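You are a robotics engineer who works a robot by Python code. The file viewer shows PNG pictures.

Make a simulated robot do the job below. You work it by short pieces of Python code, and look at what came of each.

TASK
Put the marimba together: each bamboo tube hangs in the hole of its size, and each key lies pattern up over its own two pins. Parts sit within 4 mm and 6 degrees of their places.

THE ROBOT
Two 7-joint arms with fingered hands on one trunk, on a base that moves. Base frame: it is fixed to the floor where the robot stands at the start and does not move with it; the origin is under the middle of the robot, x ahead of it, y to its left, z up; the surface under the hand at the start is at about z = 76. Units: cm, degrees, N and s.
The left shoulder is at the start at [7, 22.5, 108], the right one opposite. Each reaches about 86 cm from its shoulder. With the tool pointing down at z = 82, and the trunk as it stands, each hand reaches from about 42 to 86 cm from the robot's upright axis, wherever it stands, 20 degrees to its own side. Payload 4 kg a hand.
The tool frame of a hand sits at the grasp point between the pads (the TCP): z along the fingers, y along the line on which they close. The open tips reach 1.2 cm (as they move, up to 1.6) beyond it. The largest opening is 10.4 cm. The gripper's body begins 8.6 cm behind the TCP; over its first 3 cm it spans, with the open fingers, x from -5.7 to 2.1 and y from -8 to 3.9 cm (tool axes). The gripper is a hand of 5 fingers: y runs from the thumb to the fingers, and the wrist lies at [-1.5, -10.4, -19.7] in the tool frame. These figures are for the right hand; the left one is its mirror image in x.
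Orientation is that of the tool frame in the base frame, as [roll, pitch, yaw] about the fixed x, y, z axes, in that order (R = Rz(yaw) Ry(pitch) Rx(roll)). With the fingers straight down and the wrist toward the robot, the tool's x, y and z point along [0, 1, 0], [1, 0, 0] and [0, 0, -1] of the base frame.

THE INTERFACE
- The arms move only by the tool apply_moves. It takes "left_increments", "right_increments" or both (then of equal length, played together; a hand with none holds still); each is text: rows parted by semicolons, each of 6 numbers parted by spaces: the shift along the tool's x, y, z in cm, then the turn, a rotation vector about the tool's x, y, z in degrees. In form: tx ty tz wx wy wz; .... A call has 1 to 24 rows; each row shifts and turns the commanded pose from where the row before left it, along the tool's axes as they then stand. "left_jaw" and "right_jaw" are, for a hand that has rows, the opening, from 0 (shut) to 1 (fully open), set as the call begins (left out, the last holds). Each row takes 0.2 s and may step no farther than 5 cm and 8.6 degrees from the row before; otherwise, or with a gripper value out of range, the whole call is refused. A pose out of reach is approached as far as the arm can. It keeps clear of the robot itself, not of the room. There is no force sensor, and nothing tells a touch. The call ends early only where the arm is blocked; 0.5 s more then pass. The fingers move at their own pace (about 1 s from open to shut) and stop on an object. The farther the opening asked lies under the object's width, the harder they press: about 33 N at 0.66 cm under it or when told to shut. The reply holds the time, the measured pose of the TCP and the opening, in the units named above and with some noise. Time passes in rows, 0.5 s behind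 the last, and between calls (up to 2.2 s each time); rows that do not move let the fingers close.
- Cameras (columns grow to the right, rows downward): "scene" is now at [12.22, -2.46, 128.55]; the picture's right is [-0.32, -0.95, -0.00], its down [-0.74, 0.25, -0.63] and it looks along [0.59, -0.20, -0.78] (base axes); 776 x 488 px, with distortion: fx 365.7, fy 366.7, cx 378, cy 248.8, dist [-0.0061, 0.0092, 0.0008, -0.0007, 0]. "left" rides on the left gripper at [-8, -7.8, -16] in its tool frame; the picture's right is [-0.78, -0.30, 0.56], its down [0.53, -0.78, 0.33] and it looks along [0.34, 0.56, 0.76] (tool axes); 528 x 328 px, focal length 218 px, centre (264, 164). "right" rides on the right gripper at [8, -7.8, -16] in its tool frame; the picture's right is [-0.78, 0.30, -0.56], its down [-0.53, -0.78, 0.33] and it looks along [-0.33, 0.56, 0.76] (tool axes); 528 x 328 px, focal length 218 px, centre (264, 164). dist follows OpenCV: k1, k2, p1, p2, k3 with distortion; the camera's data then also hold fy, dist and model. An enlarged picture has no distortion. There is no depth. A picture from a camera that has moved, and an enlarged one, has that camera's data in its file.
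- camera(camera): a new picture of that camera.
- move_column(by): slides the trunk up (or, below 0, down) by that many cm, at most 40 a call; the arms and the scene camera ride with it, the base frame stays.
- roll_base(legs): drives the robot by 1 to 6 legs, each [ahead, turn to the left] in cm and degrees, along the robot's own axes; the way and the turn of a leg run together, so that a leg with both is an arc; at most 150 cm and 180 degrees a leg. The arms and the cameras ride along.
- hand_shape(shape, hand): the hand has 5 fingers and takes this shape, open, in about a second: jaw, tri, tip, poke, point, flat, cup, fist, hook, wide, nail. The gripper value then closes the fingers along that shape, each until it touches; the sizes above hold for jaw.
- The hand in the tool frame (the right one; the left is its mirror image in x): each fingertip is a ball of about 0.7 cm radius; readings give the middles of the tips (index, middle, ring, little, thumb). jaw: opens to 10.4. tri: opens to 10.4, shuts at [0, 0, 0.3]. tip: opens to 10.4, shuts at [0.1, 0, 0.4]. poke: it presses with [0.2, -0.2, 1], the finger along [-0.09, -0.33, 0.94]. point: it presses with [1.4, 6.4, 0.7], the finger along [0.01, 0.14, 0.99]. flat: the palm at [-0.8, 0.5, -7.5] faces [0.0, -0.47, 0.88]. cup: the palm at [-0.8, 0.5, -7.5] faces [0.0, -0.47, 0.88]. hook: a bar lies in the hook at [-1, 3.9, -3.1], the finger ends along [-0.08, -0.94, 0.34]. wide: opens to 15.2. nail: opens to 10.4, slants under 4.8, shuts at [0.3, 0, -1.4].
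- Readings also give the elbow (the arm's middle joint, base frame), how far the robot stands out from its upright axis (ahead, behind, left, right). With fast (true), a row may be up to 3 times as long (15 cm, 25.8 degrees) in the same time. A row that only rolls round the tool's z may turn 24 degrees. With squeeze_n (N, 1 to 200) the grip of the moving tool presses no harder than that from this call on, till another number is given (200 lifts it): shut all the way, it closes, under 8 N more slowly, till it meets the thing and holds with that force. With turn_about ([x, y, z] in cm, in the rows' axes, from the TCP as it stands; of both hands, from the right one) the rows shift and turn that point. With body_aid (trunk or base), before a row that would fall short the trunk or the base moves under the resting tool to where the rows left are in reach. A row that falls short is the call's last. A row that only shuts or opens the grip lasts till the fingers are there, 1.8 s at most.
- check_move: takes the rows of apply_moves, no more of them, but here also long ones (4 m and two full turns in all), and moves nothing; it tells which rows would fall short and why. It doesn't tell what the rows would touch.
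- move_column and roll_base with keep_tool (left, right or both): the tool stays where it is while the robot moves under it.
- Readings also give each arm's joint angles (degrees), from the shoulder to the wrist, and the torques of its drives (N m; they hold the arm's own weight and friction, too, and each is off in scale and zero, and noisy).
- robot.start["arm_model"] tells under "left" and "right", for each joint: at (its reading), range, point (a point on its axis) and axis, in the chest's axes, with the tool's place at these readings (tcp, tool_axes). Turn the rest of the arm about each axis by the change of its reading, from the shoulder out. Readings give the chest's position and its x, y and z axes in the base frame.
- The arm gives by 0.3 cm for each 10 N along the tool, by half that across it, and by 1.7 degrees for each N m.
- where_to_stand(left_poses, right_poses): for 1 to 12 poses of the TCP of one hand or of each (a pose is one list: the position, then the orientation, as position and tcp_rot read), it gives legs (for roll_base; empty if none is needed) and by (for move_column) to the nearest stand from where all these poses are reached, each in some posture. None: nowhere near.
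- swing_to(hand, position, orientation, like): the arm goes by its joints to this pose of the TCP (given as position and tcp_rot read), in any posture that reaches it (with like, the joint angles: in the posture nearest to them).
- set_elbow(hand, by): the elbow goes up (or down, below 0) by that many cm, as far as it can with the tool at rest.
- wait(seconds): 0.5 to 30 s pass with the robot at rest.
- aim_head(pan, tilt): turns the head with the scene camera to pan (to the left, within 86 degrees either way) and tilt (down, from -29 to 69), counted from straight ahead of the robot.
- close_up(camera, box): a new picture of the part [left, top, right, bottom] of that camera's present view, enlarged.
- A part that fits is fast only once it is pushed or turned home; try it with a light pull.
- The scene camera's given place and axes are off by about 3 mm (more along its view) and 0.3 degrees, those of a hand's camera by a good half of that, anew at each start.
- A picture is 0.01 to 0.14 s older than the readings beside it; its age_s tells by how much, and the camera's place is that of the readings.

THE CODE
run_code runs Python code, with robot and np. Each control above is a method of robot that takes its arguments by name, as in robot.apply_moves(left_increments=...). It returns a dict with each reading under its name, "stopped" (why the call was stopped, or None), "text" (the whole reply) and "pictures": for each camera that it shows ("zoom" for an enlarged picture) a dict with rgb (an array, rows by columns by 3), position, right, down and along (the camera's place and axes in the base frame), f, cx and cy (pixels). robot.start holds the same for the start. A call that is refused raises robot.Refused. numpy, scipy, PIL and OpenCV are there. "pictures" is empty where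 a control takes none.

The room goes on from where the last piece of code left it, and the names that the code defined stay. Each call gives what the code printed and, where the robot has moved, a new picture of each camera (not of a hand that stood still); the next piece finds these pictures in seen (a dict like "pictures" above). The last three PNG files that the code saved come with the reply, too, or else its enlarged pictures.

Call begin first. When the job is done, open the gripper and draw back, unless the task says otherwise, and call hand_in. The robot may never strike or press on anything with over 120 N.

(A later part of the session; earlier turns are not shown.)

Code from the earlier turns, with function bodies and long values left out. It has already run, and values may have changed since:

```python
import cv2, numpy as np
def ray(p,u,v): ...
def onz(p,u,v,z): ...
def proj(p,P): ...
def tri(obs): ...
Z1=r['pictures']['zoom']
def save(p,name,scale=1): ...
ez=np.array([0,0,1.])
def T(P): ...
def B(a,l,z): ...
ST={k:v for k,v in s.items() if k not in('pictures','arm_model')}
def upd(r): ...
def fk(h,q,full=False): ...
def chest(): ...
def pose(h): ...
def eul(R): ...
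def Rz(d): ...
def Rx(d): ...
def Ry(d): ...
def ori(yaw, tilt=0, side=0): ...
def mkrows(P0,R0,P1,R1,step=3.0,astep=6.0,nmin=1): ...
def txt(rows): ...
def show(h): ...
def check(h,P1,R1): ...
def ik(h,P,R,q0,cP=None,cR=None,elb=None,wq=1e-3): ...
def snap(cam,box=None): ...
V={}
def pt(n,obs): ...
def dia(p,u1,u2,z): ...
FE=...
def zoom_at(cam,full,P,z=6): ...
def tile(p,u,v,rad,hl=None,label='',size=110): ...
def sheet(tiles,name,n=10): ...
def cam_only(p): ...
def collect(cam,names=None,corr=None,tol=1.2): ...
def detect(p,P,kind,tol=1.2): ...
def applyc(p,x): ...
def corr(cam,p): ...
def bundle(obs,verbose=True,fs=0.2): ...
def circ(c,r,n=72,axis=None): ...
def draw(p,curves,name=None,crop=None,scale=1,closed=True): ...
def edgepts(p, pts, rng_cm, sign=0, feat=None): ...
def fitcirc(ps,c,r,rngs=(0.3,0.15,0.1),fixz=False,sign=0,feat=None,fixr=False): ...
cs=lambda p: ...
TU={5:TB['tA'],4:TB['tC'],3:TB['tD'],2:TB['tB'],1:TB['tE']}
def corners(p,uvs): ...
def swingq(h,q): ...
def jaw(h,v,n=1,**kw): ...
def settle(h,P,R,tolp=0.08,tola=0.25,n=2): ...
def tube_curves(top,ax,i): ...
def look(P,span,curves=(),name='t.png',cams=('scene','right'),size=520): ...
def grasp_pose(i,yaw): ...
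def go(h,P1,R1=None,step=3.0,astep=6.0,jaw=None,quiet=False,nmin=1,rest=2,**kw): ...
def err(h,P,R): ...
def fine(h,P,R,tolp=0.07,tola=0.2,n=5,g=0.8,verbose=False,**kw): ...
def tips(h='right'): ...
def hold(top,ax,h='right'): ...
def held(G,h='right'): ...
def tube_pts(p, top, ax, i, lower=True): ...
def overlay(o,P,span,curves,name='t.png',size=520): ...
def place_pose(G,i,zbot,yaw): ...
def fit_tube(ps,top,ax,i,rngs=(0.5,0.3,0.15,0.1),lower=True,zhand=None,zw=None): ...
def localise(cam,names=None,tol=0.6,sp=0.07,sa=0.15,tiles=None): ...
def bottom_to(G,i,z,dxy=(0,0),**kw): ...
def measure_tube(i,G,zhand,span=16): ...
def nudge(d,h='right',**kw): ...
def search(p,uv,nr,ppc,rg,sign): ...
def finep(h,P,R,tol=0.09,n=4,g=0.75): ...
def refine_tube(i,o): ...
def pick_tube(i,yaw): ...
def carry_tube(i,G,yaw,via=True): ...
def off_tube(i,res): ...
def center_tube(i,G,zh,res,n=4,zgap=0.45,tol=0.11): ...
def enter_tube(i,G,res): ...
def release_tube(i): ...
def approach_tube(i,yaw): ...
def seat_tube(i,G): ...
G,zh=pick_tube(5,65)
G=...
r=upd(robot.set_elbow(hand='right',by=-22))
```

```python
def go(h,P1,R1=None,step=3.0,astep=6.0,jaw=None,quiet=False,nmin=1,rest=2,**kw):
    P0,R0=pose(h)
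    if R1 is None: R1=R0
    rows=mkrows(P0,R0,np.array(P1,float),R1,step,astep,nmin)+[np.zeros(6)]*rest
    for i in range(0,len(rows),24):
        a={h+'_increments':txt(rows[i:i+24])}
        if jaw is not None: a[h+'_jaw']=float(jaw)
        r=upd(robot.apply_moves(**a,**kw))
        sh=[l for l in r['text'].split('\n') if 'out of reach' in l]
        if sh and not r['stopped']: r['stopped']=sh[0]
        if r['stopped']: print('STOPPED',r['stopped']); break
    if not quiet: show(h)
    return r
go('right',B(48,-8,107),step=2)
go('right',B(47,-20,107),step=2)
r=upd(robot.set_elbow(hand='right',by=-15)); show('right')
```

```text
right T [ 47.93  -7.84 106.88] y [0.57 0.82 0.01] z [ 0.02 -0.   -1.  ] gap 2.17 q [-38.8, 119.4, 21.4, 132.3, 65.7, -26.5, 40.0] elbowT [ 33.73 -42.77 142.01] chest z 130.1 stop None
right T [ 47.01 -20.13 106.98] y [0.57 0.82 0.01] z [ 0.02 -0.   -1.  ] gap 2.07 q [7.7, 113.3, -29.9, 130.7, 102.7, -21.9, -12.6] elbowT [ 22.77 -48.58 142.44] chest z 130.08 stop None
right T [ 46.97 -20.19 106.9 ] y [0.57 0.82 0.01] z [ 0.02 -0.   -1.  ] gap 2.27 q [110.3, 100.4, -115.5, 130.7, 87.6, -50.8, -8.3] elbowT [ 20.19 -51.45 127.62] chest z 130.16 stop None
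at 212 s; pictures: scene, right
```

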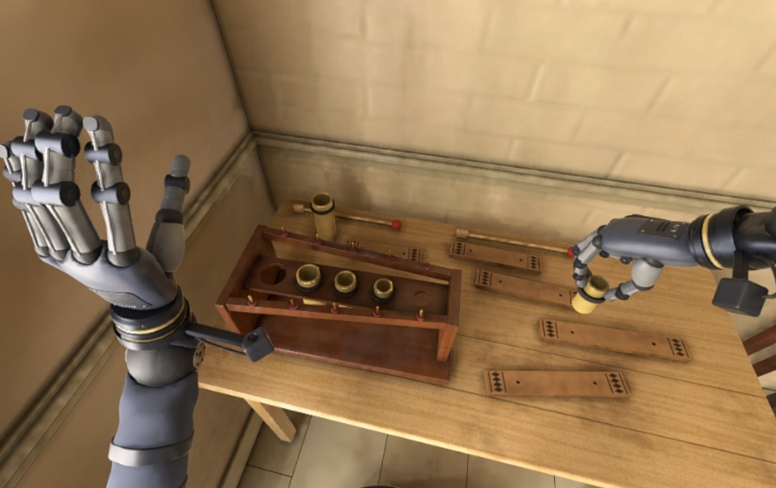

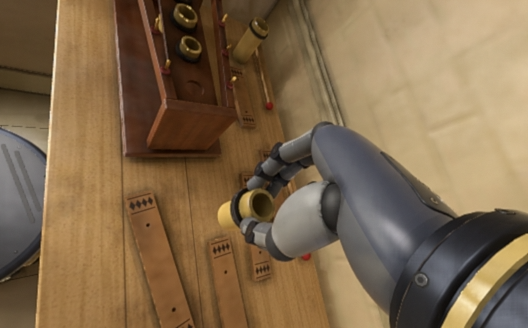

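```python
for l in (-17,-14,-10):
    go('right',B(47,l,106.5),step=1.5)
```

```text
right T [ 46.97 -16.9  106.57] y [0.57 0.82 0.01] z [ 0.02 -0.   -1.  ] gap 2.33 q [108.4, 94.6, -116.2, 132.6, 81.7, -47.7, 1.3] elbowT [ 23.16 -50.64 129.03] chest z 130.15 stop None
right T [ 47.14 -13.97 106.77] y [0.57 0.82 0.01] z [ 0.02 -0.   -1.  ] gap 2.33 q [107.3, 88.8, -115.9, 133.4, 77.1, -46.4, 10.0] elbowT [ 26.28 -50.1  129.92] chest z 130.2 stop None
right T [ 46.83 -10.   106.39] y [0.57 0.82 0.01] z [ 0.02 -0.   -1.  ] gap 2.33 q [107.7, 80.3, -118.9, 134.5, 68.7, -44.6, 23.5] elbowT [ 30.25 -47.57 131.43] chest z 130.47 stop None
at 215 s; pictures: scene, right
```

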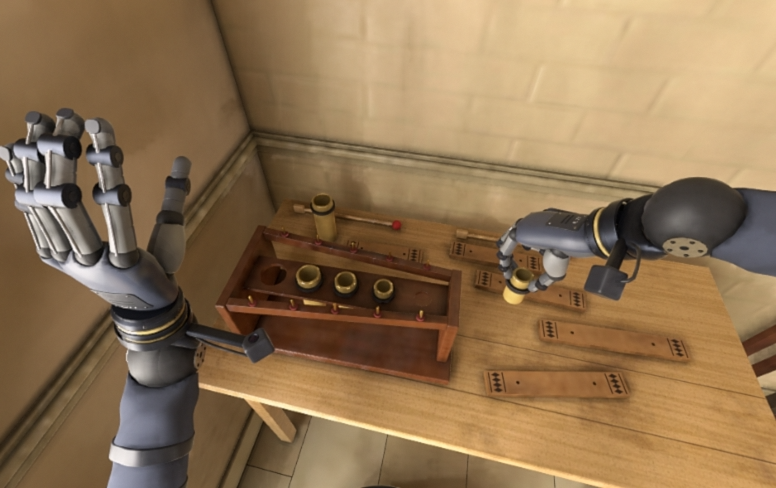

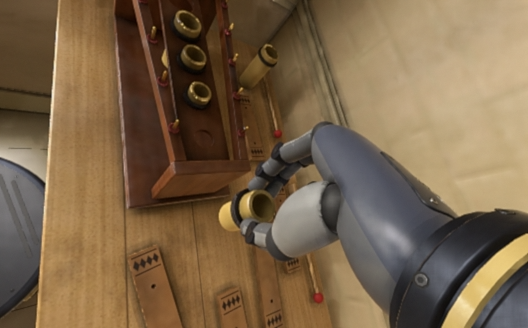

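```python
r=upd(robot.set_elbow(hand='right',by=-10)); show('right')
top,ax=held(G); o=look(top-[0,0,3],14,[]); t_,a_=fit_tube([o['right']],top,ax,5,zhand=zh); G=hold(t_,a_); print(G)
carry_tube(5,G,60,via=False)
G,res=measure_tube(5,G,zh,span=14)
G,res=center_tube(5,G,zh,res)
```

```text
right T [ 46.87 -10.01 106.39] y [0.57 0.82 0.01] z [ 0.02 -0.   -1.  ] gap 2.27 q [23.9, 73.1, -27.1, 134.4, 67.5, -62.7, 14.4] elbowT [ 28.81 -47.67 121.52] chest z 130.28 stop None
fit top [ 46.95 -10.4  106.75] bottom [ 46.99 -10.44 100.73] tilt deg [-0.41  0.39] med 0.021 135
(array([-0.29, -0.27, -0.36]), array([-0.01,  0.01, -1.  ]))
right T [ 49.15   3.46 104.55] y [0.5  0.87 0.01] z [ 0.01  0.   -1.  ] gap 2.27 q [41.5, 41.8, -43.0, 121.8, 53.1, -78.8, 15.8] elbowT [ 37.2  -33.64 112.15] chest z 130.28 stop None
right T [49.32  3.8  97.59] y [0.5  0.87 0.01] z [ 0.01  0.01 -1.  ] gap 2.16 q [33.9, 41.5, -46.1, 117.4, 46.2, -69.2, 12.8] elbowT [ 34.76 -34.44 109.7 ] chest z 130.28 stop None
fit top [49.4   3.58 97.95] bottom [49.51  3.55 91.93] tilt deg [-1.11  0.31] med 0.013 123
in hand (array([-0.18, -0.14, -0.36]), array([ 0.01,  0.01, -1.  ]))
scene ['F1', 'F2', 'F3', 'F4', 'F5'] corr [-0.01  0.    0.02  0.01  0.01  0.01] rms before/after 0.015 0.004
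right ['F2', 'F3', 'F4', 'F5'] corr [ 0.03 -0.02  0.03 -0.01  0.07 -0.03] rms before/after 0.053 0.003
fit top [49.47  3.61 97.95] bottom [49.59  3.57 91.93] tilt deg [-1.14  0.34] med 0.014 125
fit top [49.49  3.58 97.95] bottom [49.7   3.51 91.93] tilt deg [-2.03  0.71] med 0.015 133
scene bottom - hole [0.39 0.22 0.8 ] top - hole [0.17 0.29 6.82]
right bottom - hole [0.27 0.28 0.8 ] top - hole [0.15 0.32 6.82]
offset [0.33 0.25 0.8 ]
fit top [49.26  3.32 97.87] bottom [49.42  3.33 91.85] tilt deg [-1.56 -0.14] med 0.019 120
in hand (array([-0.34, -0.12, -0.36]), array([ 0.02, -0.  , -1.  ]))
scene ['F1', 'F2', 'F3', 'F4', 'F5'] corr [-0.01  0.    0.04  0.01  0.    0.02] rms before/after 0.015 0.004
right ['F2', 'F3', 'F4', 'F5'] corr [-0.11  0.02 -0.04 -0.05 -0.15  0.01] rms before/after 0.136 0.002
fit top [49.06  3.28 97.87] bottom [49.22  3.29 91.85] tilt deg [-1.52 -0.13] med 0.02 120
fit top [49.06  3.3  97.87] bottom [49.29  3.23 91.85] tilt deg [-2.14  0.66] med 0.021 128
scene bottom - hole [-0.03 -0.06  0.72] top - hole [-0.25  0.01  6.74]
right bottom - hole [-0.09  0.    0.72] top - hole [-0.25 -0.01  6.74]
offset [-0.06 -0.03  0.72]
fit top [49.2   3.4  97.45] bottom [49.31  3.38 91.43] tilt deg [-1.01  0.17] med 0.014 125
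in hand (array([-0.22, -0.1 , -0.36]), array([ 0.01,  0.01, -1.  ]))
scene ['F1', 'F2', 'F3', 'F4', 'F5'] corr [-0.01  0.    0.03  0.01  0.01  0.02] rms before/after 0.015 0.004
right ['F2', 'F3', 'F4', 'F5'] corr [-0.   -0.    0.04 -0.01  0.02  0.01] rms before/after 0.023 0.003
fit top [49.21  3.41 97.45] bottom [49.32  3.38 91.43] tilt deg [-1.06  0.25] med 0.013 124
fit top [49.2   3.38 97.45] bottom [49.39  3.29 91.43] tilt deg [-1.86  0.82] med 0.016 126
scene bottom - hole [0.07 0.01 0.3 ] top - hole [-0.12  0.1   6.32]
right bottom - hole [0.01 0.1  0.3 ] top - hole [-0.1   0.12  6.32]
offset [0.04 0.05 0.3 ]
final offset [0.04 0.05 0.3 ]
at 223 s; pictures: scene, right, t.png
```

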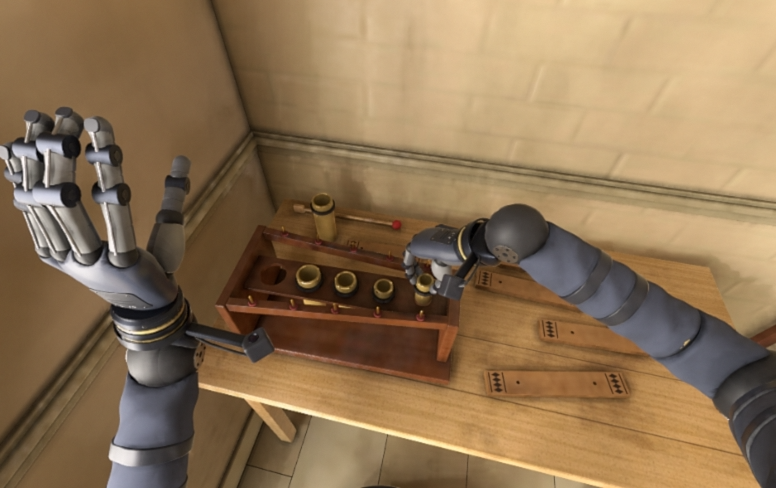

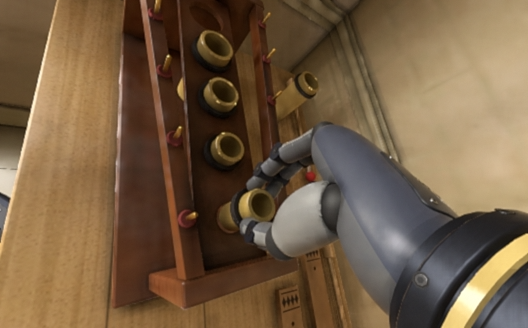

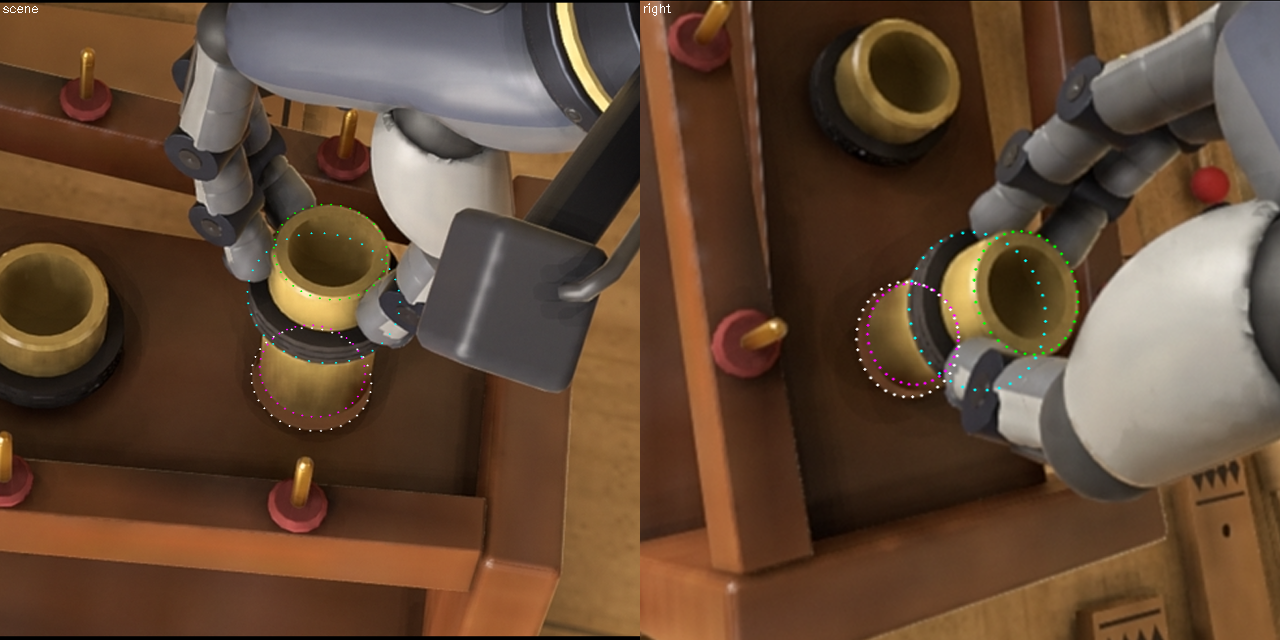

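```python
enter_tube(5,G,res)
```

```text
right T [49.02  3.6  95.62] y [0.5  0.87 0.01] z [ 0.01  0.01 -1.  ] gap 2.2 q [31.6, 41.7, -46.9, 116.5, 44.3, -66.6, 12.2] elbowT [ 33.86 -34.67 109.11] chest z 130.28 stop None
2.2 [[0.8, 1.56, 0.39], [-0.91, 1.66, 0.29], [-2.64, -0.49, -6.42], [-3.69, -0.43, -7.01], [0.11, -2.05, 0.36]]
at 225 s; pictures: scene, right, t.png
```

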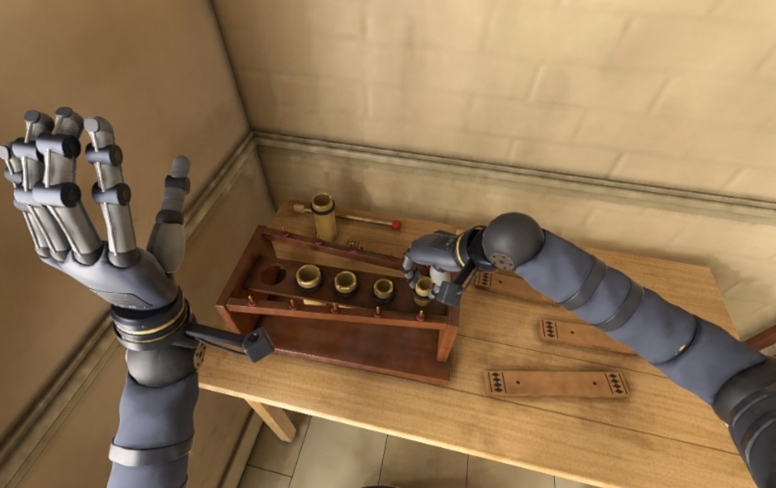

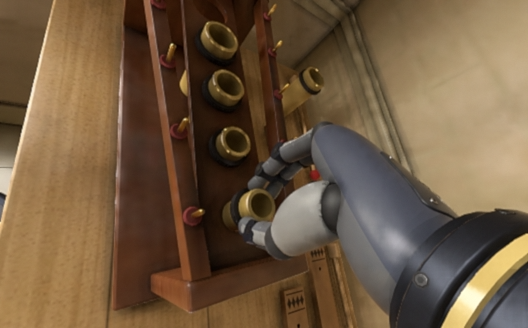

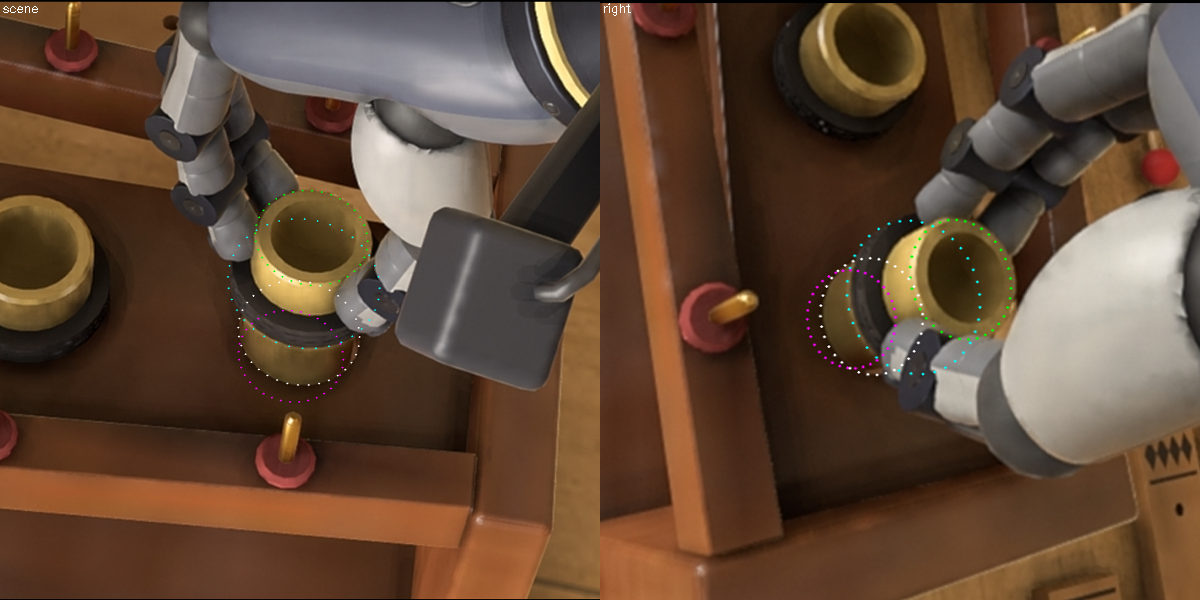

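```python
if seat_tube(5,G): release_tube(5)
```

```text
top - hole [-0.09  0.08  2.37] 2.32 [[0.8, 1.56, 0.39], [-0.83, 1.8, 0.25], [-2.64, -0.49, -6.42], [-3.69, -0.43, -7.01], [0.03, -2.09, 0.32]]
3.62
right T [49.3   3.27 96.11] y [0.5  0.87 0.01] z [ 0.01  0.01 -1.  ] gap 3.64 q [31.8, 42.2, -46.4, 116.8, 45.0, -66.9, 12.0] elbowT [ 33.85 -34.77 109.12] chest z 130.28 stop None
right T [ 49.1    3.32 103.14] y [0.5  0.87 0.01] z [ 0.01  0.01 -1.  ] gap 3.68 q [39.1, 42.5, -43.1, 121.8, 51.7, -76.4, 15.0] elbowT [ 36.47 -34.07 111.64] chest z 130.28 stop None
at 231 s; pictures: scene, right, t.png
```

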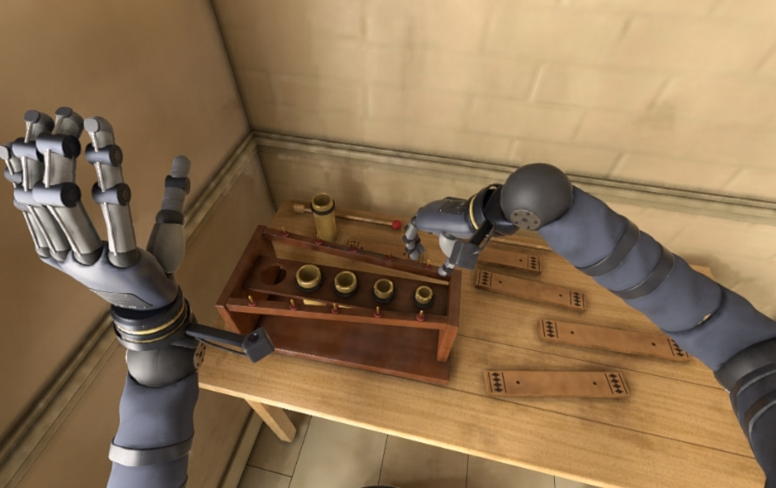

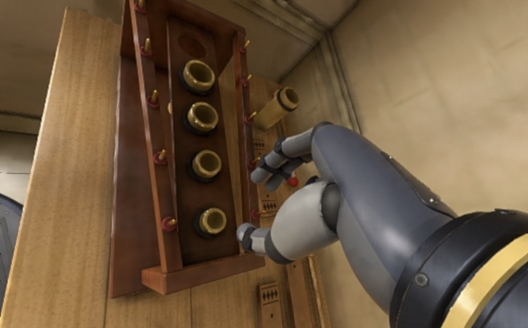

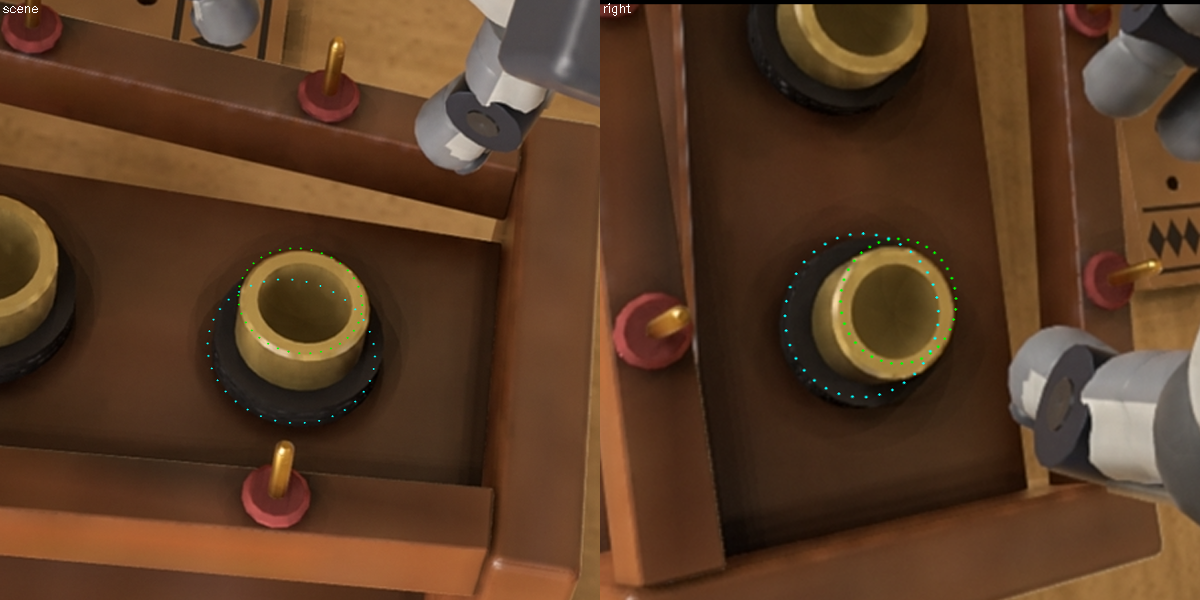

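```python
go('right',B(52,0,108),ori(55))
def jpath(h,qs,n,lmax=36):
    qa=np.array(ST[h+'_joint angles'])
    for t in np.linspace(0,1,n+1)[1:]:
        c,C=chest(); q=qa+(np.array(qs,float)-qa)*t; P,Q,pts=fk(h,q,True)
        r=go(h,c+C@P,C@Q)
        if r['stopped'] or T(ST[h+'_elbow'])[1]>lmax: return False
    return True
c,C=chest()
for q in ([-50,10,-6,130,0,40,0],[-50,10,-6,112,0,25,0],[-45,10,-6,90,0,10,0]):
    P,Q,pts=fk('left',q,True); print(q,'tcp',T(c+C@P),'elb',T(c+C@pts[3]),'wr',T(c+C@pts[5]))
ok=jpath('left',[-50,10,-6,130,0,40,0],5)
if ok: ok=jpath('left',[-45,10,-6,90,0,10,0],6)
print(ok,ST['stands out'])
```

```text
right T [ 52.07  -0.02 108.02] y [0.58 0.82 0.01] z [ 0.    0.01 -1.  ] gap 3.67 q [43.8, 46.3, -37.7, 120.8, 58.6, -81.0, 16.4] elbowT [ 37.32 -35.96 114.31] chest z 130.28 stop None
[-50, 10, -6, 130, 0, 40, 0] tcp [ 26.48  25.56 107.77] elb [-24.43  21.45 107.84] wr [  5.46  24.99 100.12]
[-50, 10, -6, 112, 0, 25, 0] tcp [23.38 25.89 86.21] elb [-24.43  21.45 107.84] wr [ 1.6  24.84 91.2 ]
[-45, 10, -6, 90, 0, 10, 0] tcp [13.24 26.55 66.46] elb [-22.48  22.08 105.86] wr [-2.55 25.49 82.27]
left T [ 32.39  26.85 127.54] y [-0.5  -0.16  0.85] z [0.86 0.06 0.51] gap 10.38 q [-16.1, 11.7, -9.3, 131.1, 4.7, 44.8, -4.6] elbowT [-9.14 27.5  98.33] chest z 130.19 stop None
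left T [ 31.73  27.12 122.83] y [-0.36 -0.13  0.92] z [0.92 0.09 0.37] gap 10.38 q [-24.7, 12.1, -8.7, 131.1, 5.1, 44.2, -4.9] elbowT [-13.47  26.48  99.94] chest z 130.08 stop None
left T [ 30.92  26.84 117.08] y [-0.19 -0.09  0.98] z [0.97 0.11 0.2 ] gap 10.38 q [-33.0, 12.7, -8.5, 130.2, 5.4, 42.9, -5.1] elbowT [-17.6   25.27 101.97] chest z 130.08 stop None
left T [ 29.13  26.43 112.38] y [-0.03 -0.05  1.  ] z [0.99 0.12 0.03] gap 10.38 q [-41.4, 12.9, -8.1, 130.3, 5.8, 41.5, -5.6] elbowT [-21.3   24.13 104.6 ] chest z 130.15 stop None
left T [ 26.63  25.88 107.56] y [ 0.13 -0.01  0.99] z [ 0.99  0.11 -0.13] gap 10.38 q [-49.4, 13.6, -8.0, 129.6, 6.0, 40.7, -5.7] elbowT [-24.37  23.79 107.55] chest z 130.15 stop None
left T [ 26.63  26.   100.39] y [ 0.32 -0.01  0.95] z [ 0.94  0.11 -0.31] gap 10.38 q [-49.0, 13.8, -8.0, 123.3, 6.0, 35.8, -5.8] elbowT [-24.41  23.84 107.61] chest z 130.16 stop None
left T [26.32 26.25 92.5 ] y [0.49 0.   0.87] z [ 0.86  0.11 -0.49] gap 10.38 q [-47.8, 13.3, -8.2, 116.2, 6.2, 30.5, -6.0] elbowT [-24.02  23.78 107.06] chest z 130.17 stop None
left T [24.34 26.56 85.58] y [0.64 0.02 0.77] z [ 0.76  0.11 -0.64] gap 10.38 q [-47.2, 13.1, -8.0, 109.8, 6.6, 26.1, -5.7] elbowT [-23.68  23.73 106.86] chest z 130.16 stop None
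left T [21.69 26.87 78.34] y [0.78 0.05 0.63] z [ 0.62  0.11 -0.78] gap 10.38 q [-46.2, 12.2, -7.7, 102.8, 6.7, 20.6, -6.0] elbowT [-23.01  22.89 106.44] chest z 130.17 stop None
left T [17.65 26.99 72.05] y [0.88 0.06 0.47] z [ 0.46  0.09 -0.88] gap 10.38 q [-45.6, 12.4, -7.6, 96.3, 6.9, 15.6, -5.7] elbowT [-22.91  23.47 106.09] chest z 130.16 stop None
left T [13.34 26.56 66.52] y [0.95 0.1  0.29] z [ 0.29  0.07 -0.95] gap 10.38 q [-45.0, 10.7, -7.0, 90.4, 7.1, 9.7, -6.0] elbowT [-22.61  22.49 105.81] chest z 130.17 stop None
True [55.6, 27.0, 34.2, 53.4]
at 244 s; pictures: scene, right, left
```

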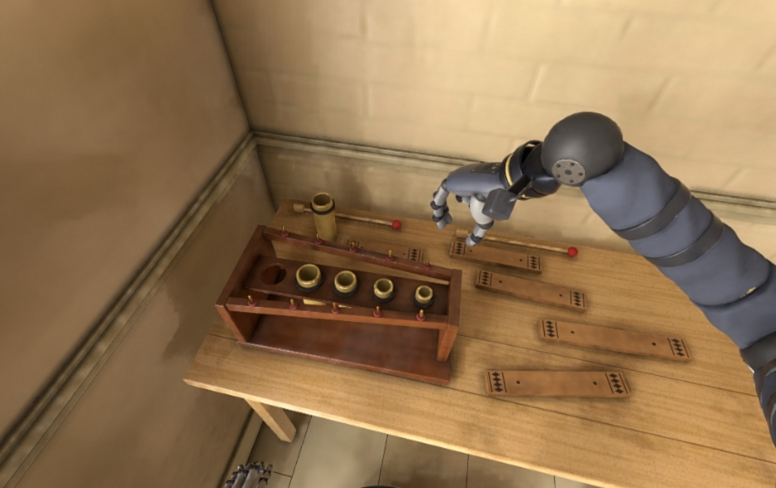

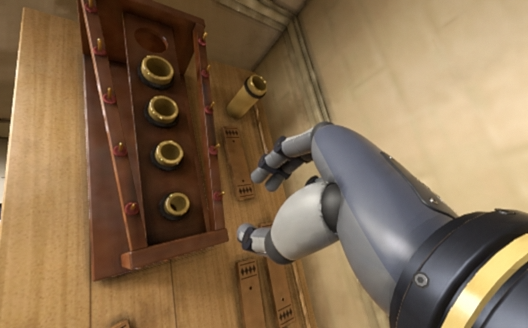

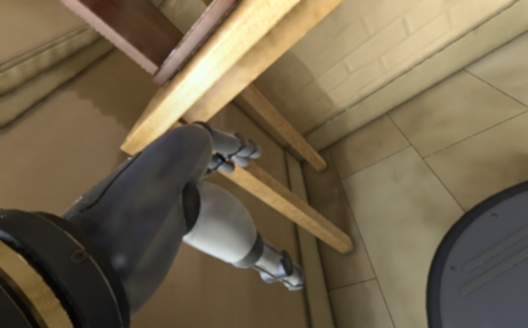

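```python
ok=jpath('left',[-45,10,-6,62,0,0,0],4); print(ok,ST['stands out'],T(tips('left')))
```

```text
left T [ 7.24 26.09 61.68] y [0.98 0.11 0.14] z [ 0.13  0.06 -0.99] gap 10.38 q [-45.0, 10.5, -6.9, 82.8, 6.7, 8.1, -6.3] elbowT [-22.45  22.39 105.88] chest z 130.17 stop None
left T [ 0.97 25.39 58.02] y [ 0.99  0.11 -0.03] z [-0.04  0.04 -1.  ] gap 10.38 q [-45.1, 10.6, -7.0, 76.2, 6.9, 4.9, -6.0] elbowT [-22.45  22.71 105.73] chest z 130.16 stop None
left T [-5.84 25.06 55.17] y [ 0.97  0.12 -0.19] z [-0.2   0.02 -0.98] gap 10.38 q [-44.8, 10.5, -6.6, 68.7, 6.7, 2.9, -5.9] elbowT [-22.46  22.45 105.54] chest z 130.16 stop None
left T [-13.02  24.51  53.3 ] y [ 0.93  0.12 -0.35] z [-0.35  0.01 -0.93] gap 10.38 q [-44.9, 10.2, -6.1, 61.8, 6.3, 0.3, -6.2] elbowT [-22.58  22.45 105.77] chest z 130.16 stop None
True [55.6, 27.0, 33.8, 53.4] [[ -7.72  24.67  50.99]
 [ -7.88  26.31  50.9 ]
 [ -7.69  27.98  51.3 ]
 [ -7.48  29.44  53.32]
 [-18.47  23.78  55.16]]
at 249 s; pictures: scene, left
```

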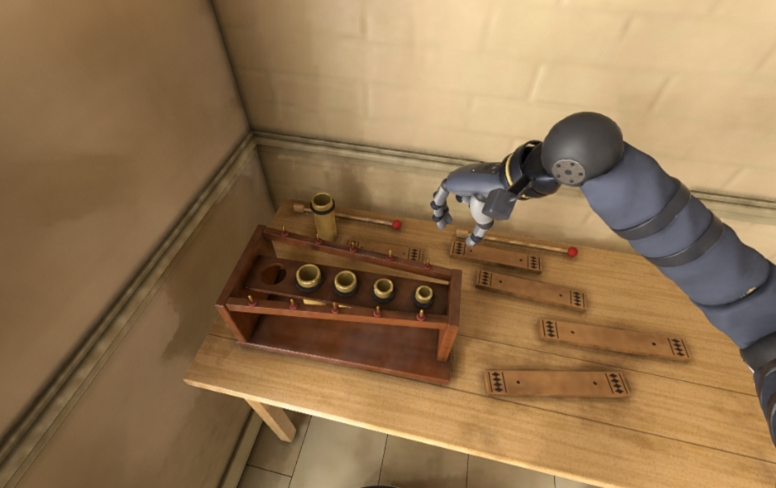

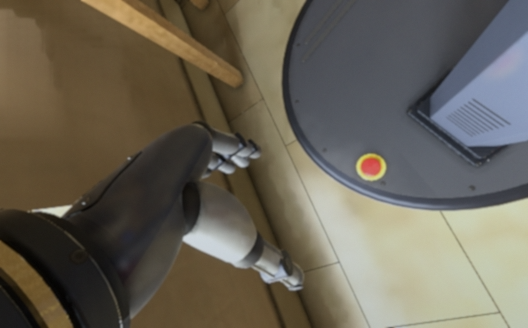

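```python
r=upd(robot.roll_base(legs=[[12,0]])); print(r['stopped'],ST['robot x, y, heading'],ST['chest position'],ST['chest axes']); show('right')
upd(robot.aim_head(pan=-3,tilt=58))
x=localise('scene',names=list(FE),tol=1.2,sp=0.5,sa=0.7); x=localise('right',names=list(FE),tol=1.2,sp=0.5,sa=0.7)
```

```text
None [12.29, -0.15, -0.1] [11.95, 0.03, 130.19] [[1.0, 0.0003, 0.0008], [-0.0003, 1.0, 0.0001], [-0.0008, -0.0001, 1.0]]
right T [ 63.55   3.5  108.04] y [0.58 0.82 0.01] z [ 0.    0.01 -1.  ] gap 3.67 q [44.1, 46.2, -37.7, 120.6, 58.8, -81.3, 16.5] elbowT [ 49.   -32.32 114.56] chest z 130.19 stop None
scene ['k1a', 'k1b', 'k2a', 'k2b', 'k3a', 'k3b', 'k4a', 'k4b', 'k5a', 'k5b', 'B2', 'B3', 'B4', 'F1', 'F2', 'F3', 'F4', 'F5'] corr [-0.04  0.    0.03 -0.02  0.01 -0.02] rms before/after 0.023 0.008
right ['k4a', 'k5a', 'k5b', 'B1', 'B2', 'B3', 'B4', 'B5'] corr [ 0.01  0.01  0.03  0.   -0.09 -0.09] rms before/after 0.042 0.004
at 252 s; pictures: scene, right, left, 1014_zoom.png, 1015_zoom.png, 1016_zoom.png
```

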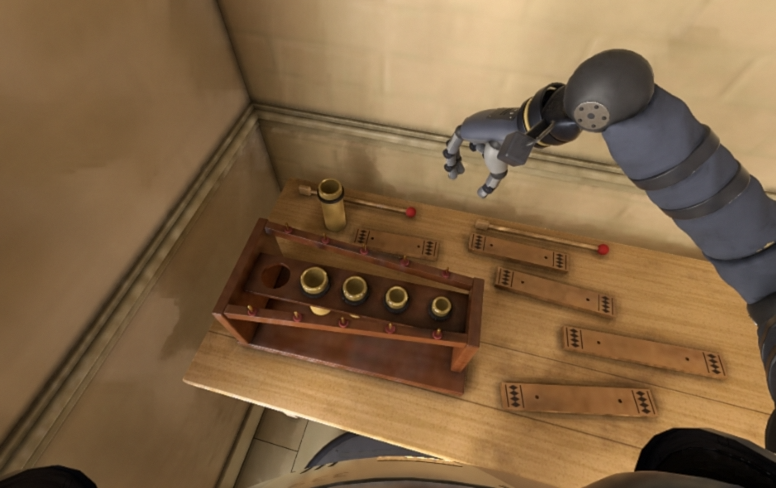

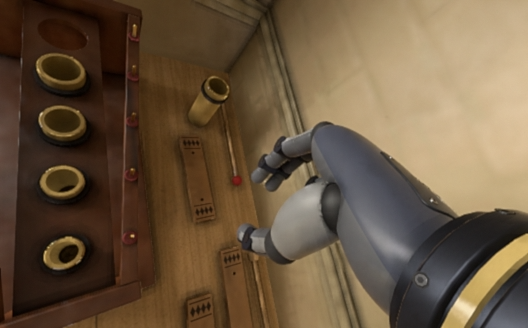

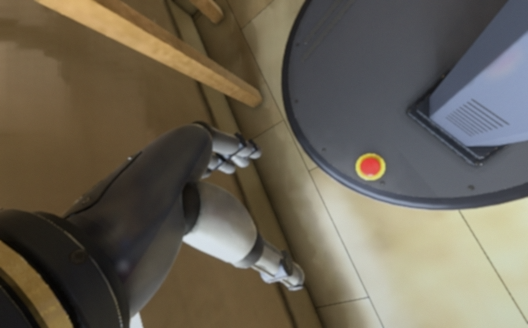

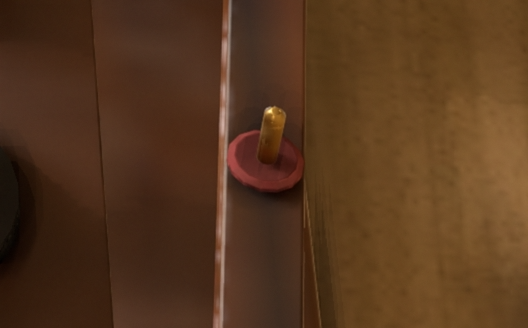

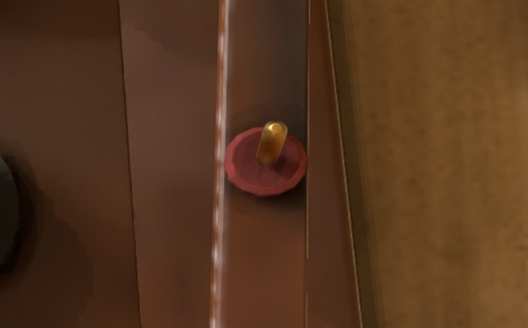

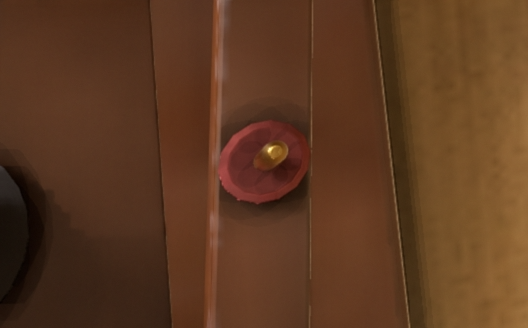

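```python
P,R=grasp_pose(1,50)
for dz in (22,0):
    q,e,pts=ik('right',P+[0,0,dz],R,ST['right_joint angles']); print(q,e,T(pts[3]),T(pts[5]))
print(check('right',P+[0,0,16],R))
go('right',P+[0,0,16],R,jaw=(2*TU[1]['ro']+2.2)/10.4)
print(check('right',P,R))
go('right',P+[0,0,3],R,step=2); finep('right',P+[0,0,3],R)
o=look(TU[1]['top']-[0,0,3],18,tube_curves(TU[1]['top'],ez,1)); refine_tube(1,o)
```

```text
[ 70.43   0.45 -52.88  65.56  42.74 -76.98  18.12] 0.00041130138901713175 [ 54.55  -4.66 120.23] [ 66.46  21.99 130.85]
[ 53.68  -2.94 -57.25  49.07  33.93 -51.42  12.53] 0.0005790000752138516 [ 49.75  -4.06 111.55] [ 66.46  21.99 108.85]
every row is in reach
right fingertips at the last pose, as now bent (base frame): [[79.7, 9.5, 104.7], [80.7, 8.1, 104.7], [78.8, 5.0, 110.7], [79.3, 3.9, 111.3], [75.8, 6.0, 104.8]]
right T [ 71.89  30.79 104.82] y [ 0.64  0.77 -0.  ] z [ 0. -0. -1.] gap 7.21 q [63.7, 0.5, -53.4, 65.2, 38.2, -71.9, 17.1] elbowT [ 53.04  -4.92 116.67] chest z 130.14 stop None
every row is in reach
right fingertips at the last pose, as now bent (base frame): [[81.3, 10.5, 89.0], [82.2, 9.2, 89.0], [78.9, 5.1, 95.0], [79.5, 4.0, 95.6], [74.5, 5.3, 89.1]]
right T [72.16 31.06 92.41] y [0.64 0.77 0.  ] z [-0.  0. -1.] gap 7.21 q [55.6, -1.7, -57.2, 53.1, 35.1, -55.4, 13.8] elbowT [ 50.65  -4.49 112.71] chest z 130.36 stop None
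finep 3 (array([ 0.03, -0.04,  0.07]), array([0.21, 0.09, 0.1 ]))
fit top [72.06 30.98 89.58] bottom [72.12 30.99 76.05] tilt deg [-0.25 -0.07] med 0.016 275
fit top [72.08 30.98 89.54] bottom [72.13 31.   76.  ] tilt deg [-0.21 -0.11] med 0.013 155
shift [ 0.   -0.04 -0.  ]
at 259 s; pictures: scene, right, t.png
```

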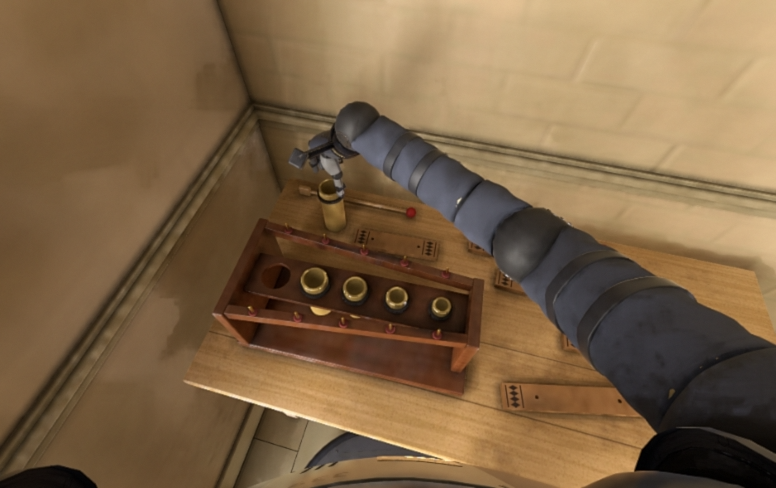

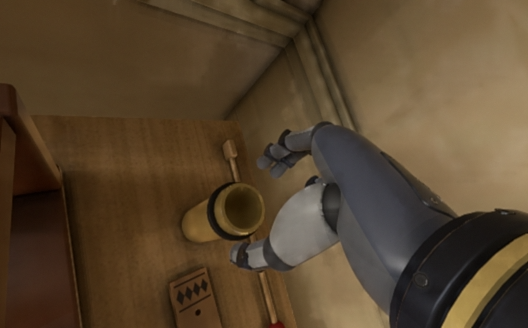

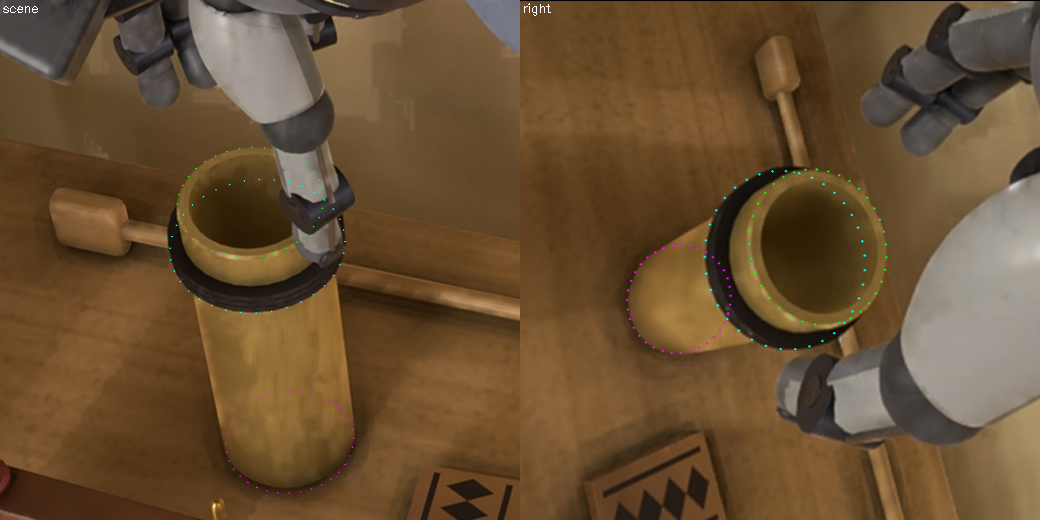

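```python
G,zh=pick_tube(1,50)
if 3.7<ST['right_finger_gap']<5.0:
    P1,R1=place_pose(G,1,99,45); Pn,Rn=pose('right')
    r=go('right',[Pn[0],Pn[1],P1[2]],Rn,step=2)
    if not r['stopped']:
        carry_tube(1,G,45,via=False)
        G,res=measure_tube(1,G,zh,span=19)
        G,res=center_tube(1,G,zh,res)
```

```text
finep 0 (array([0.02, 0.02, 0.02]), array([0.21, 0.09, 0.1 ]))
4.01 [[0.93, 2.28, 0.42], [-0.92, 2.52, 0.51], [-2.48, -0.68, -6.28], [-3.57, -0.82, -6.8], [0.09, -3.49, 0.31]]
(array([ 0.  ,  0.06, -0.37]), array([ 0.  ,  0.01, -1.  ]))
right T [71.95 31.01 92.21] y [0.64 0.77 0.  ] z [ 0.  0. -1.] gap 4.01 q [57.5, 0.0, -62.9, 53.9, 38.6, -53.7, 17.1] elbowT [ 51.32  -5.46 113.31] chest z 130.34 stop None
fit top [71.76 30.47 92.58] bottom [71.57 30.52 79.04] tilt deg [ 0.76 -0.21] med 0.017 122
(array([-0.2 , -0.53, -0.37]), array([-0.01,  0.01, -1.  ])) 4.01
right T [ 72.16  31.16 112.17] y [0.64 0.77 0.  ] z [-0.  0. -1.] gap 4.01 q [73.1, 1.2, -55.8, 64.7, 46.2, -75.8, 19.3] elbowT [ 55.3   -5.13 121.64] chest z 130.36 stop None
right T [ 48.45  33.23 112.21] y [0.71 0.71 0.01] z [ 0.02 -0.   -1.  ] gap 3.98 q [75.2, -3.9, -74.2, 100.7, 41.8, -95.7, 65.0] elbowT [ 53.88  -1.81 122.3 ] chest z 130.16 stop None
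right T [ 48.3   33.74 105.09] y [0.71 0.7  0.01] z [ 0.02 -0.   -1.  ] gap 3.96 q [77.8, -2.0, -89.0, 98.9, 42.0, -83.4, 74.6] elbowT [ 54.49  -2.72 123.3 ] chest z 130.38 stop None
fit top [ 48.2   33.21 105.46] bottom [48.04 33.24 91.92] tilt deg [ 0.68 -0.1 ] med 0.018 112
in hand (array([-0.31, -0.43, -0.37]), array([-0.02,  0.02, -1.  ]))
scene ['B1', 'B2', 'B3', 'B4', 'F1', 'F2', 'F3', 'F4', 'F5'] corr [ 0.02  0.02  0.03  0.   -0.04  0.02] rms before/after 0.023 0.009
right ['F1'] corr [-0.05 -0.02 -0.01  0.03 -0.11  0.06] rms before/after 0.089 0.002
fit top [ 48.12  33.27 105.46] bottom [47.94 33.3  91.92] tilt deg [ 0.74 -0.16] med 0.021 114
fit top [ 48.09  33.32 105.46] bottom [48.1  33.41 91.92] tilt deg [-0.02 -0.4 ] med 0.02 108
scene bottom - hole [-0.1   0.53  0.79] top - hole [-0.1   0.44 14.33]
right bottom - hole [-0.25  0.43  0.79] top - hole [-0.08  0.39 14.33]
offset [-0.18  0.48  0.79]
fit top [ 48.04  32.87 105.15] bottom [48.11 32.61 91.61] tilt deg [-0.26  1.12] med 0.025 106
in hand (array([ 0.16, -0.62, -0.37]), array([ 0.  ,  0.02, -1.  ]))
scene ['B1', 'B2', 'B3', 'B4', 'F1', 'F2', 'F3', 'F4', 'F5'] corr [ 0.02  0.03  0.03  0.   -0.04  0.01] rms before/after 0.029 0.008
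right ['F1'] corr [ 0.01 -0.07  0.03  0.16  0.05  0.05] rms before/after 0.129 0.002
fit top [ 48.03  32.87 105.15] bottom [48.2  32.78 91.61] tilt deg [-0.71  0.4 ] med 0.032 111
fit top [ 48.34  32.8  105.16] bottom [48.26 32.99 91.62] tilt deg [ 0.35 -0.81] med 0.021 119
scene bottom - hole [0.07 0.11 0.49] top - hole [ 0.15 -0.08 14.03]
right bottom - hole [ 0.   -0.1   0.48] top - hole [-0.16 -0.01 14.02]
offset [0.03 0.   0.49]
final offset [0.03 0.   0.49]
at 273 s; pictures: scene, right, t.png
```

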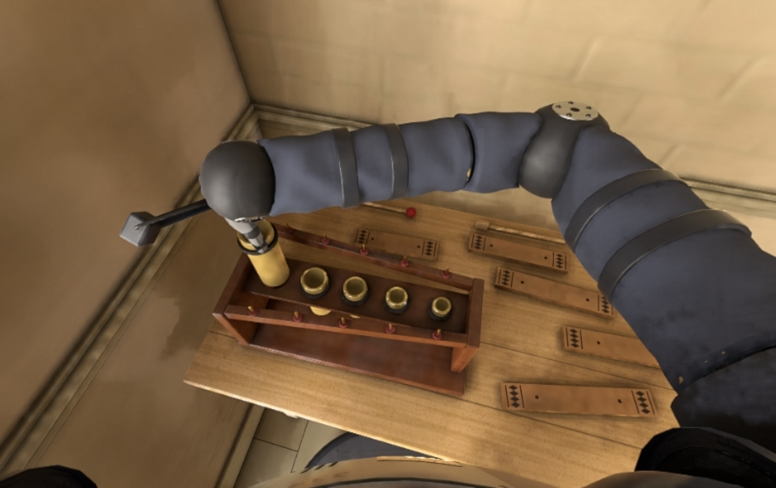

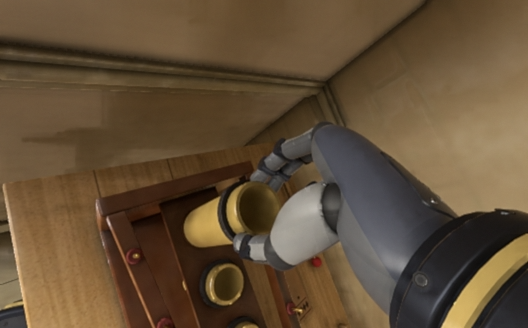

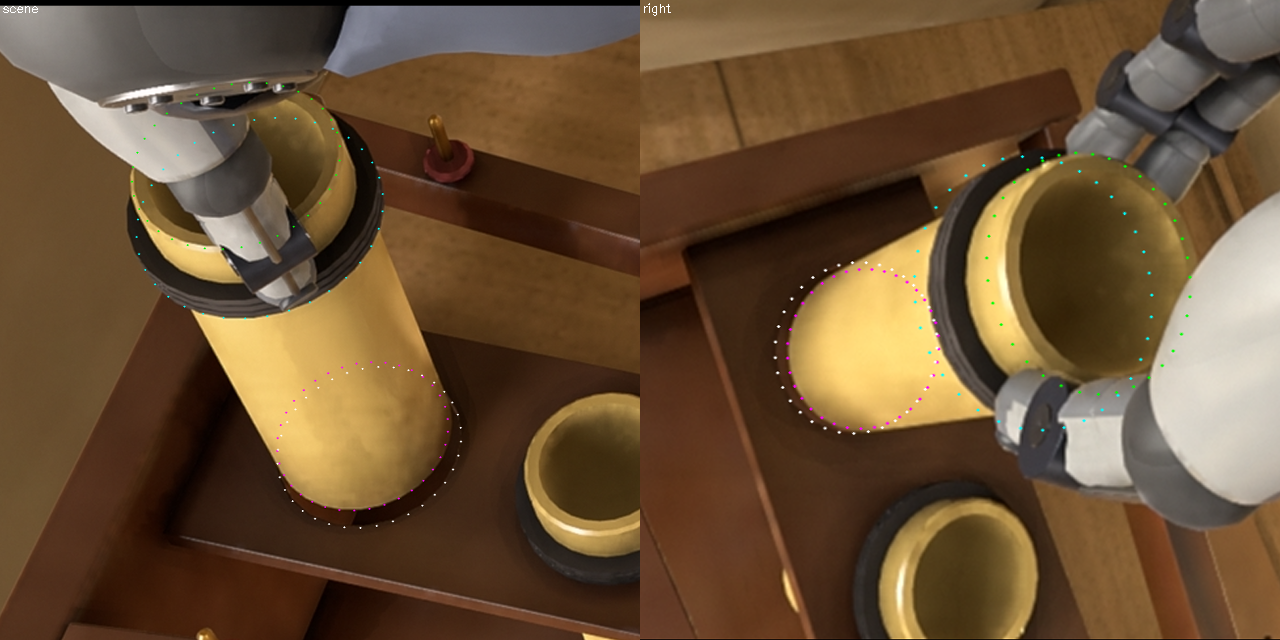

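```python
upd(robot.wait(seconds=0.6))
G=(np.array([-0.31,-0.43,-0.37]),np.array([-0.01,0.015,-1.]))
G,res=measure_tube(1,G,zh,span=19); print(off_tube(1,res))
```

```text
fit top [ 48.31  32.61 105.17] bottom [47.89 32.77 91.63] tilt deg [ 1.79 -0.69] med 0.012 118
in hand (array([-0.21, -0.62, -0.37]), array([-0.04,  0.02, -1.  ]))
scene ['B1', 'B2', 'B3', 'B4', 'F1', 'F2', 'F3', 'F4', 'F5'] corr [ 0.02  0.03  0.04  0.   -0.03  0.02] rms before/after 0.021 0.007
right ['F1'] corr [ 0.01 -0.07  0.03  0.16  0.05  0.05] rms before/after 0.132 0.002
fit top [ 48.39  32.72 105.17] bottom [47.98 32.91 91.64] tilt deg [ 1.73 -0.81] med 0.02 116
fit top [ 48.42  32.76 105.17] bottom [48.15 33.05 91.63] tilt deg [ 1.15 -1.24] med 0.019 113
scene bottom - hole [-0.04  0.17  0.5 ] top - hole [ 0.23 -0.12 14.04]
right bottom - hole [-0.21  0.03  0.51] top - hole [ 0.2  -0.16 14.04]
[-0.13  0.1   0.51]
at 274 s; pictures: scene, t.png
```

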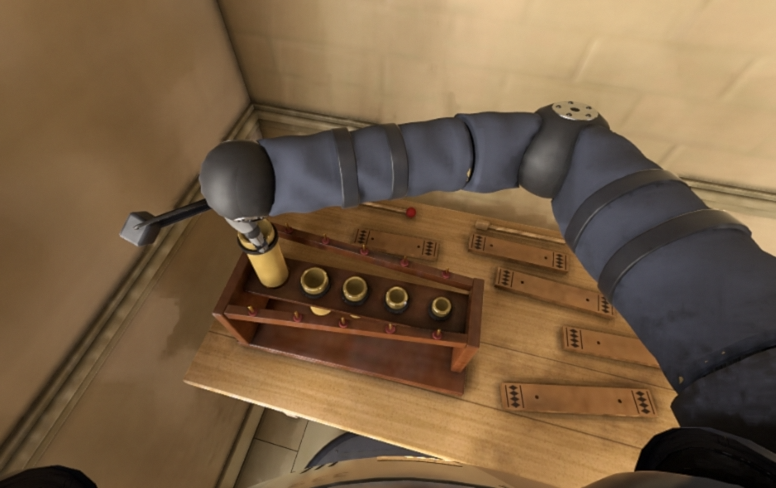

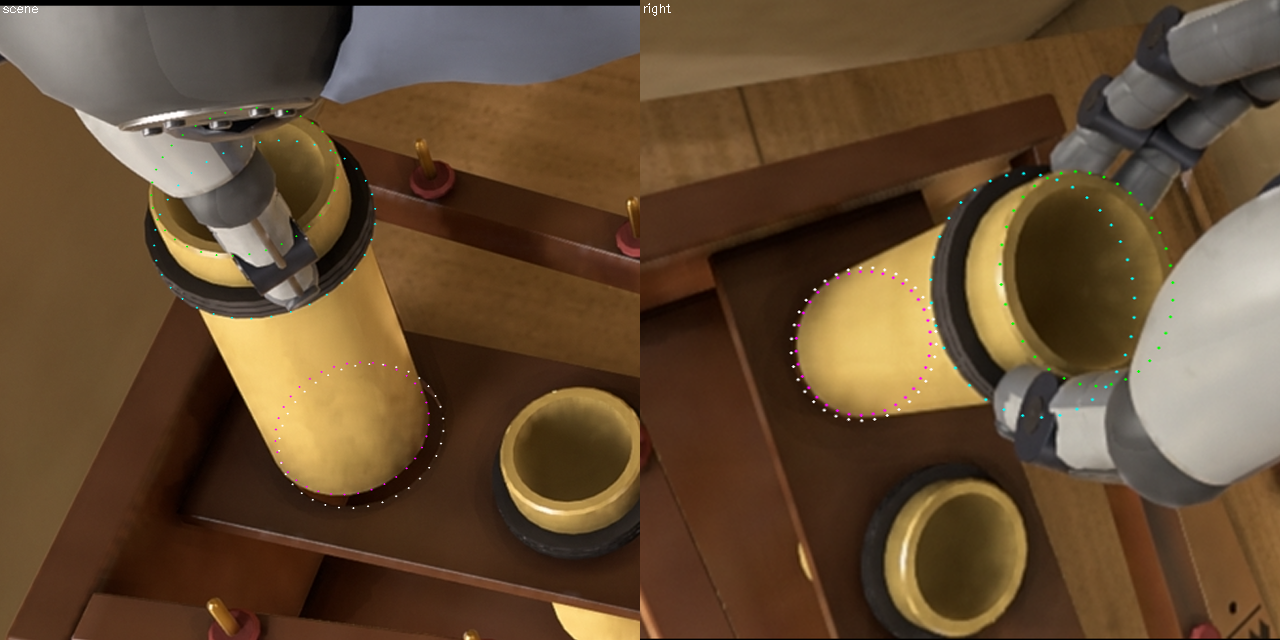

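```python
nudge((0.08,-0.08,-0.1),rest=5)
G,res=measure_tube(1,G,zh,span=19); print(off_tube(1,res))
```

```text
right T [ 48.63  33.2  104.85] y [0.71 0.7  0.01] z [ 0.02 -0.   -1.  ] gap 4.0 q [77.5, -0.9, -89.2, 100.0, 41.6, -83.3, 74.6] elbowT [ 54.62  -3.32 123.21] chest z 130.38 stop None
fit top [ 48.11  32.58 105.21] bottom [47.71 32.79 91.68] tilt deg [ 1.72 -0.89] med 0.02 120
in hand (array([-0.08, -0.8 , -0.37]), array([-0.05,  0.02, -1.  ]))
scene ['B1', 'B2', 'B3', 'B4', 'F1', 'F2', 'F3', 'F4', 'F5'] corr [ 0.02  0.02  0.04  0.   -0.04  0.02] rms before/after 0.022 0.008
right ['F1'] corr [ 0.04 -0.05  0.04  0.12  0.12  0.02] rms before/after 0.135 0.002
fit top [ 48.23  32.64 105.21] bottom [47.86 32.87 91.68] tilt deg [ 1.59 -0.96] med 0.022 118
fit top [ 48.28  32.63 105.21] bottom [48.   32.98 91.68] tilt deg [ 1.19 -1.46] med 0.019 118
scene bottom - hole [-0.2   0.1   0.55] top - hole [ 0.08 -0.25 14.08]
right bottom - hole [-0.34 -0.01  0.55] top - hole [ 0.04 -0.24 14.08]
[-0.27  0.04  0.55]
at 275 s; pictures: scene, t.png
```

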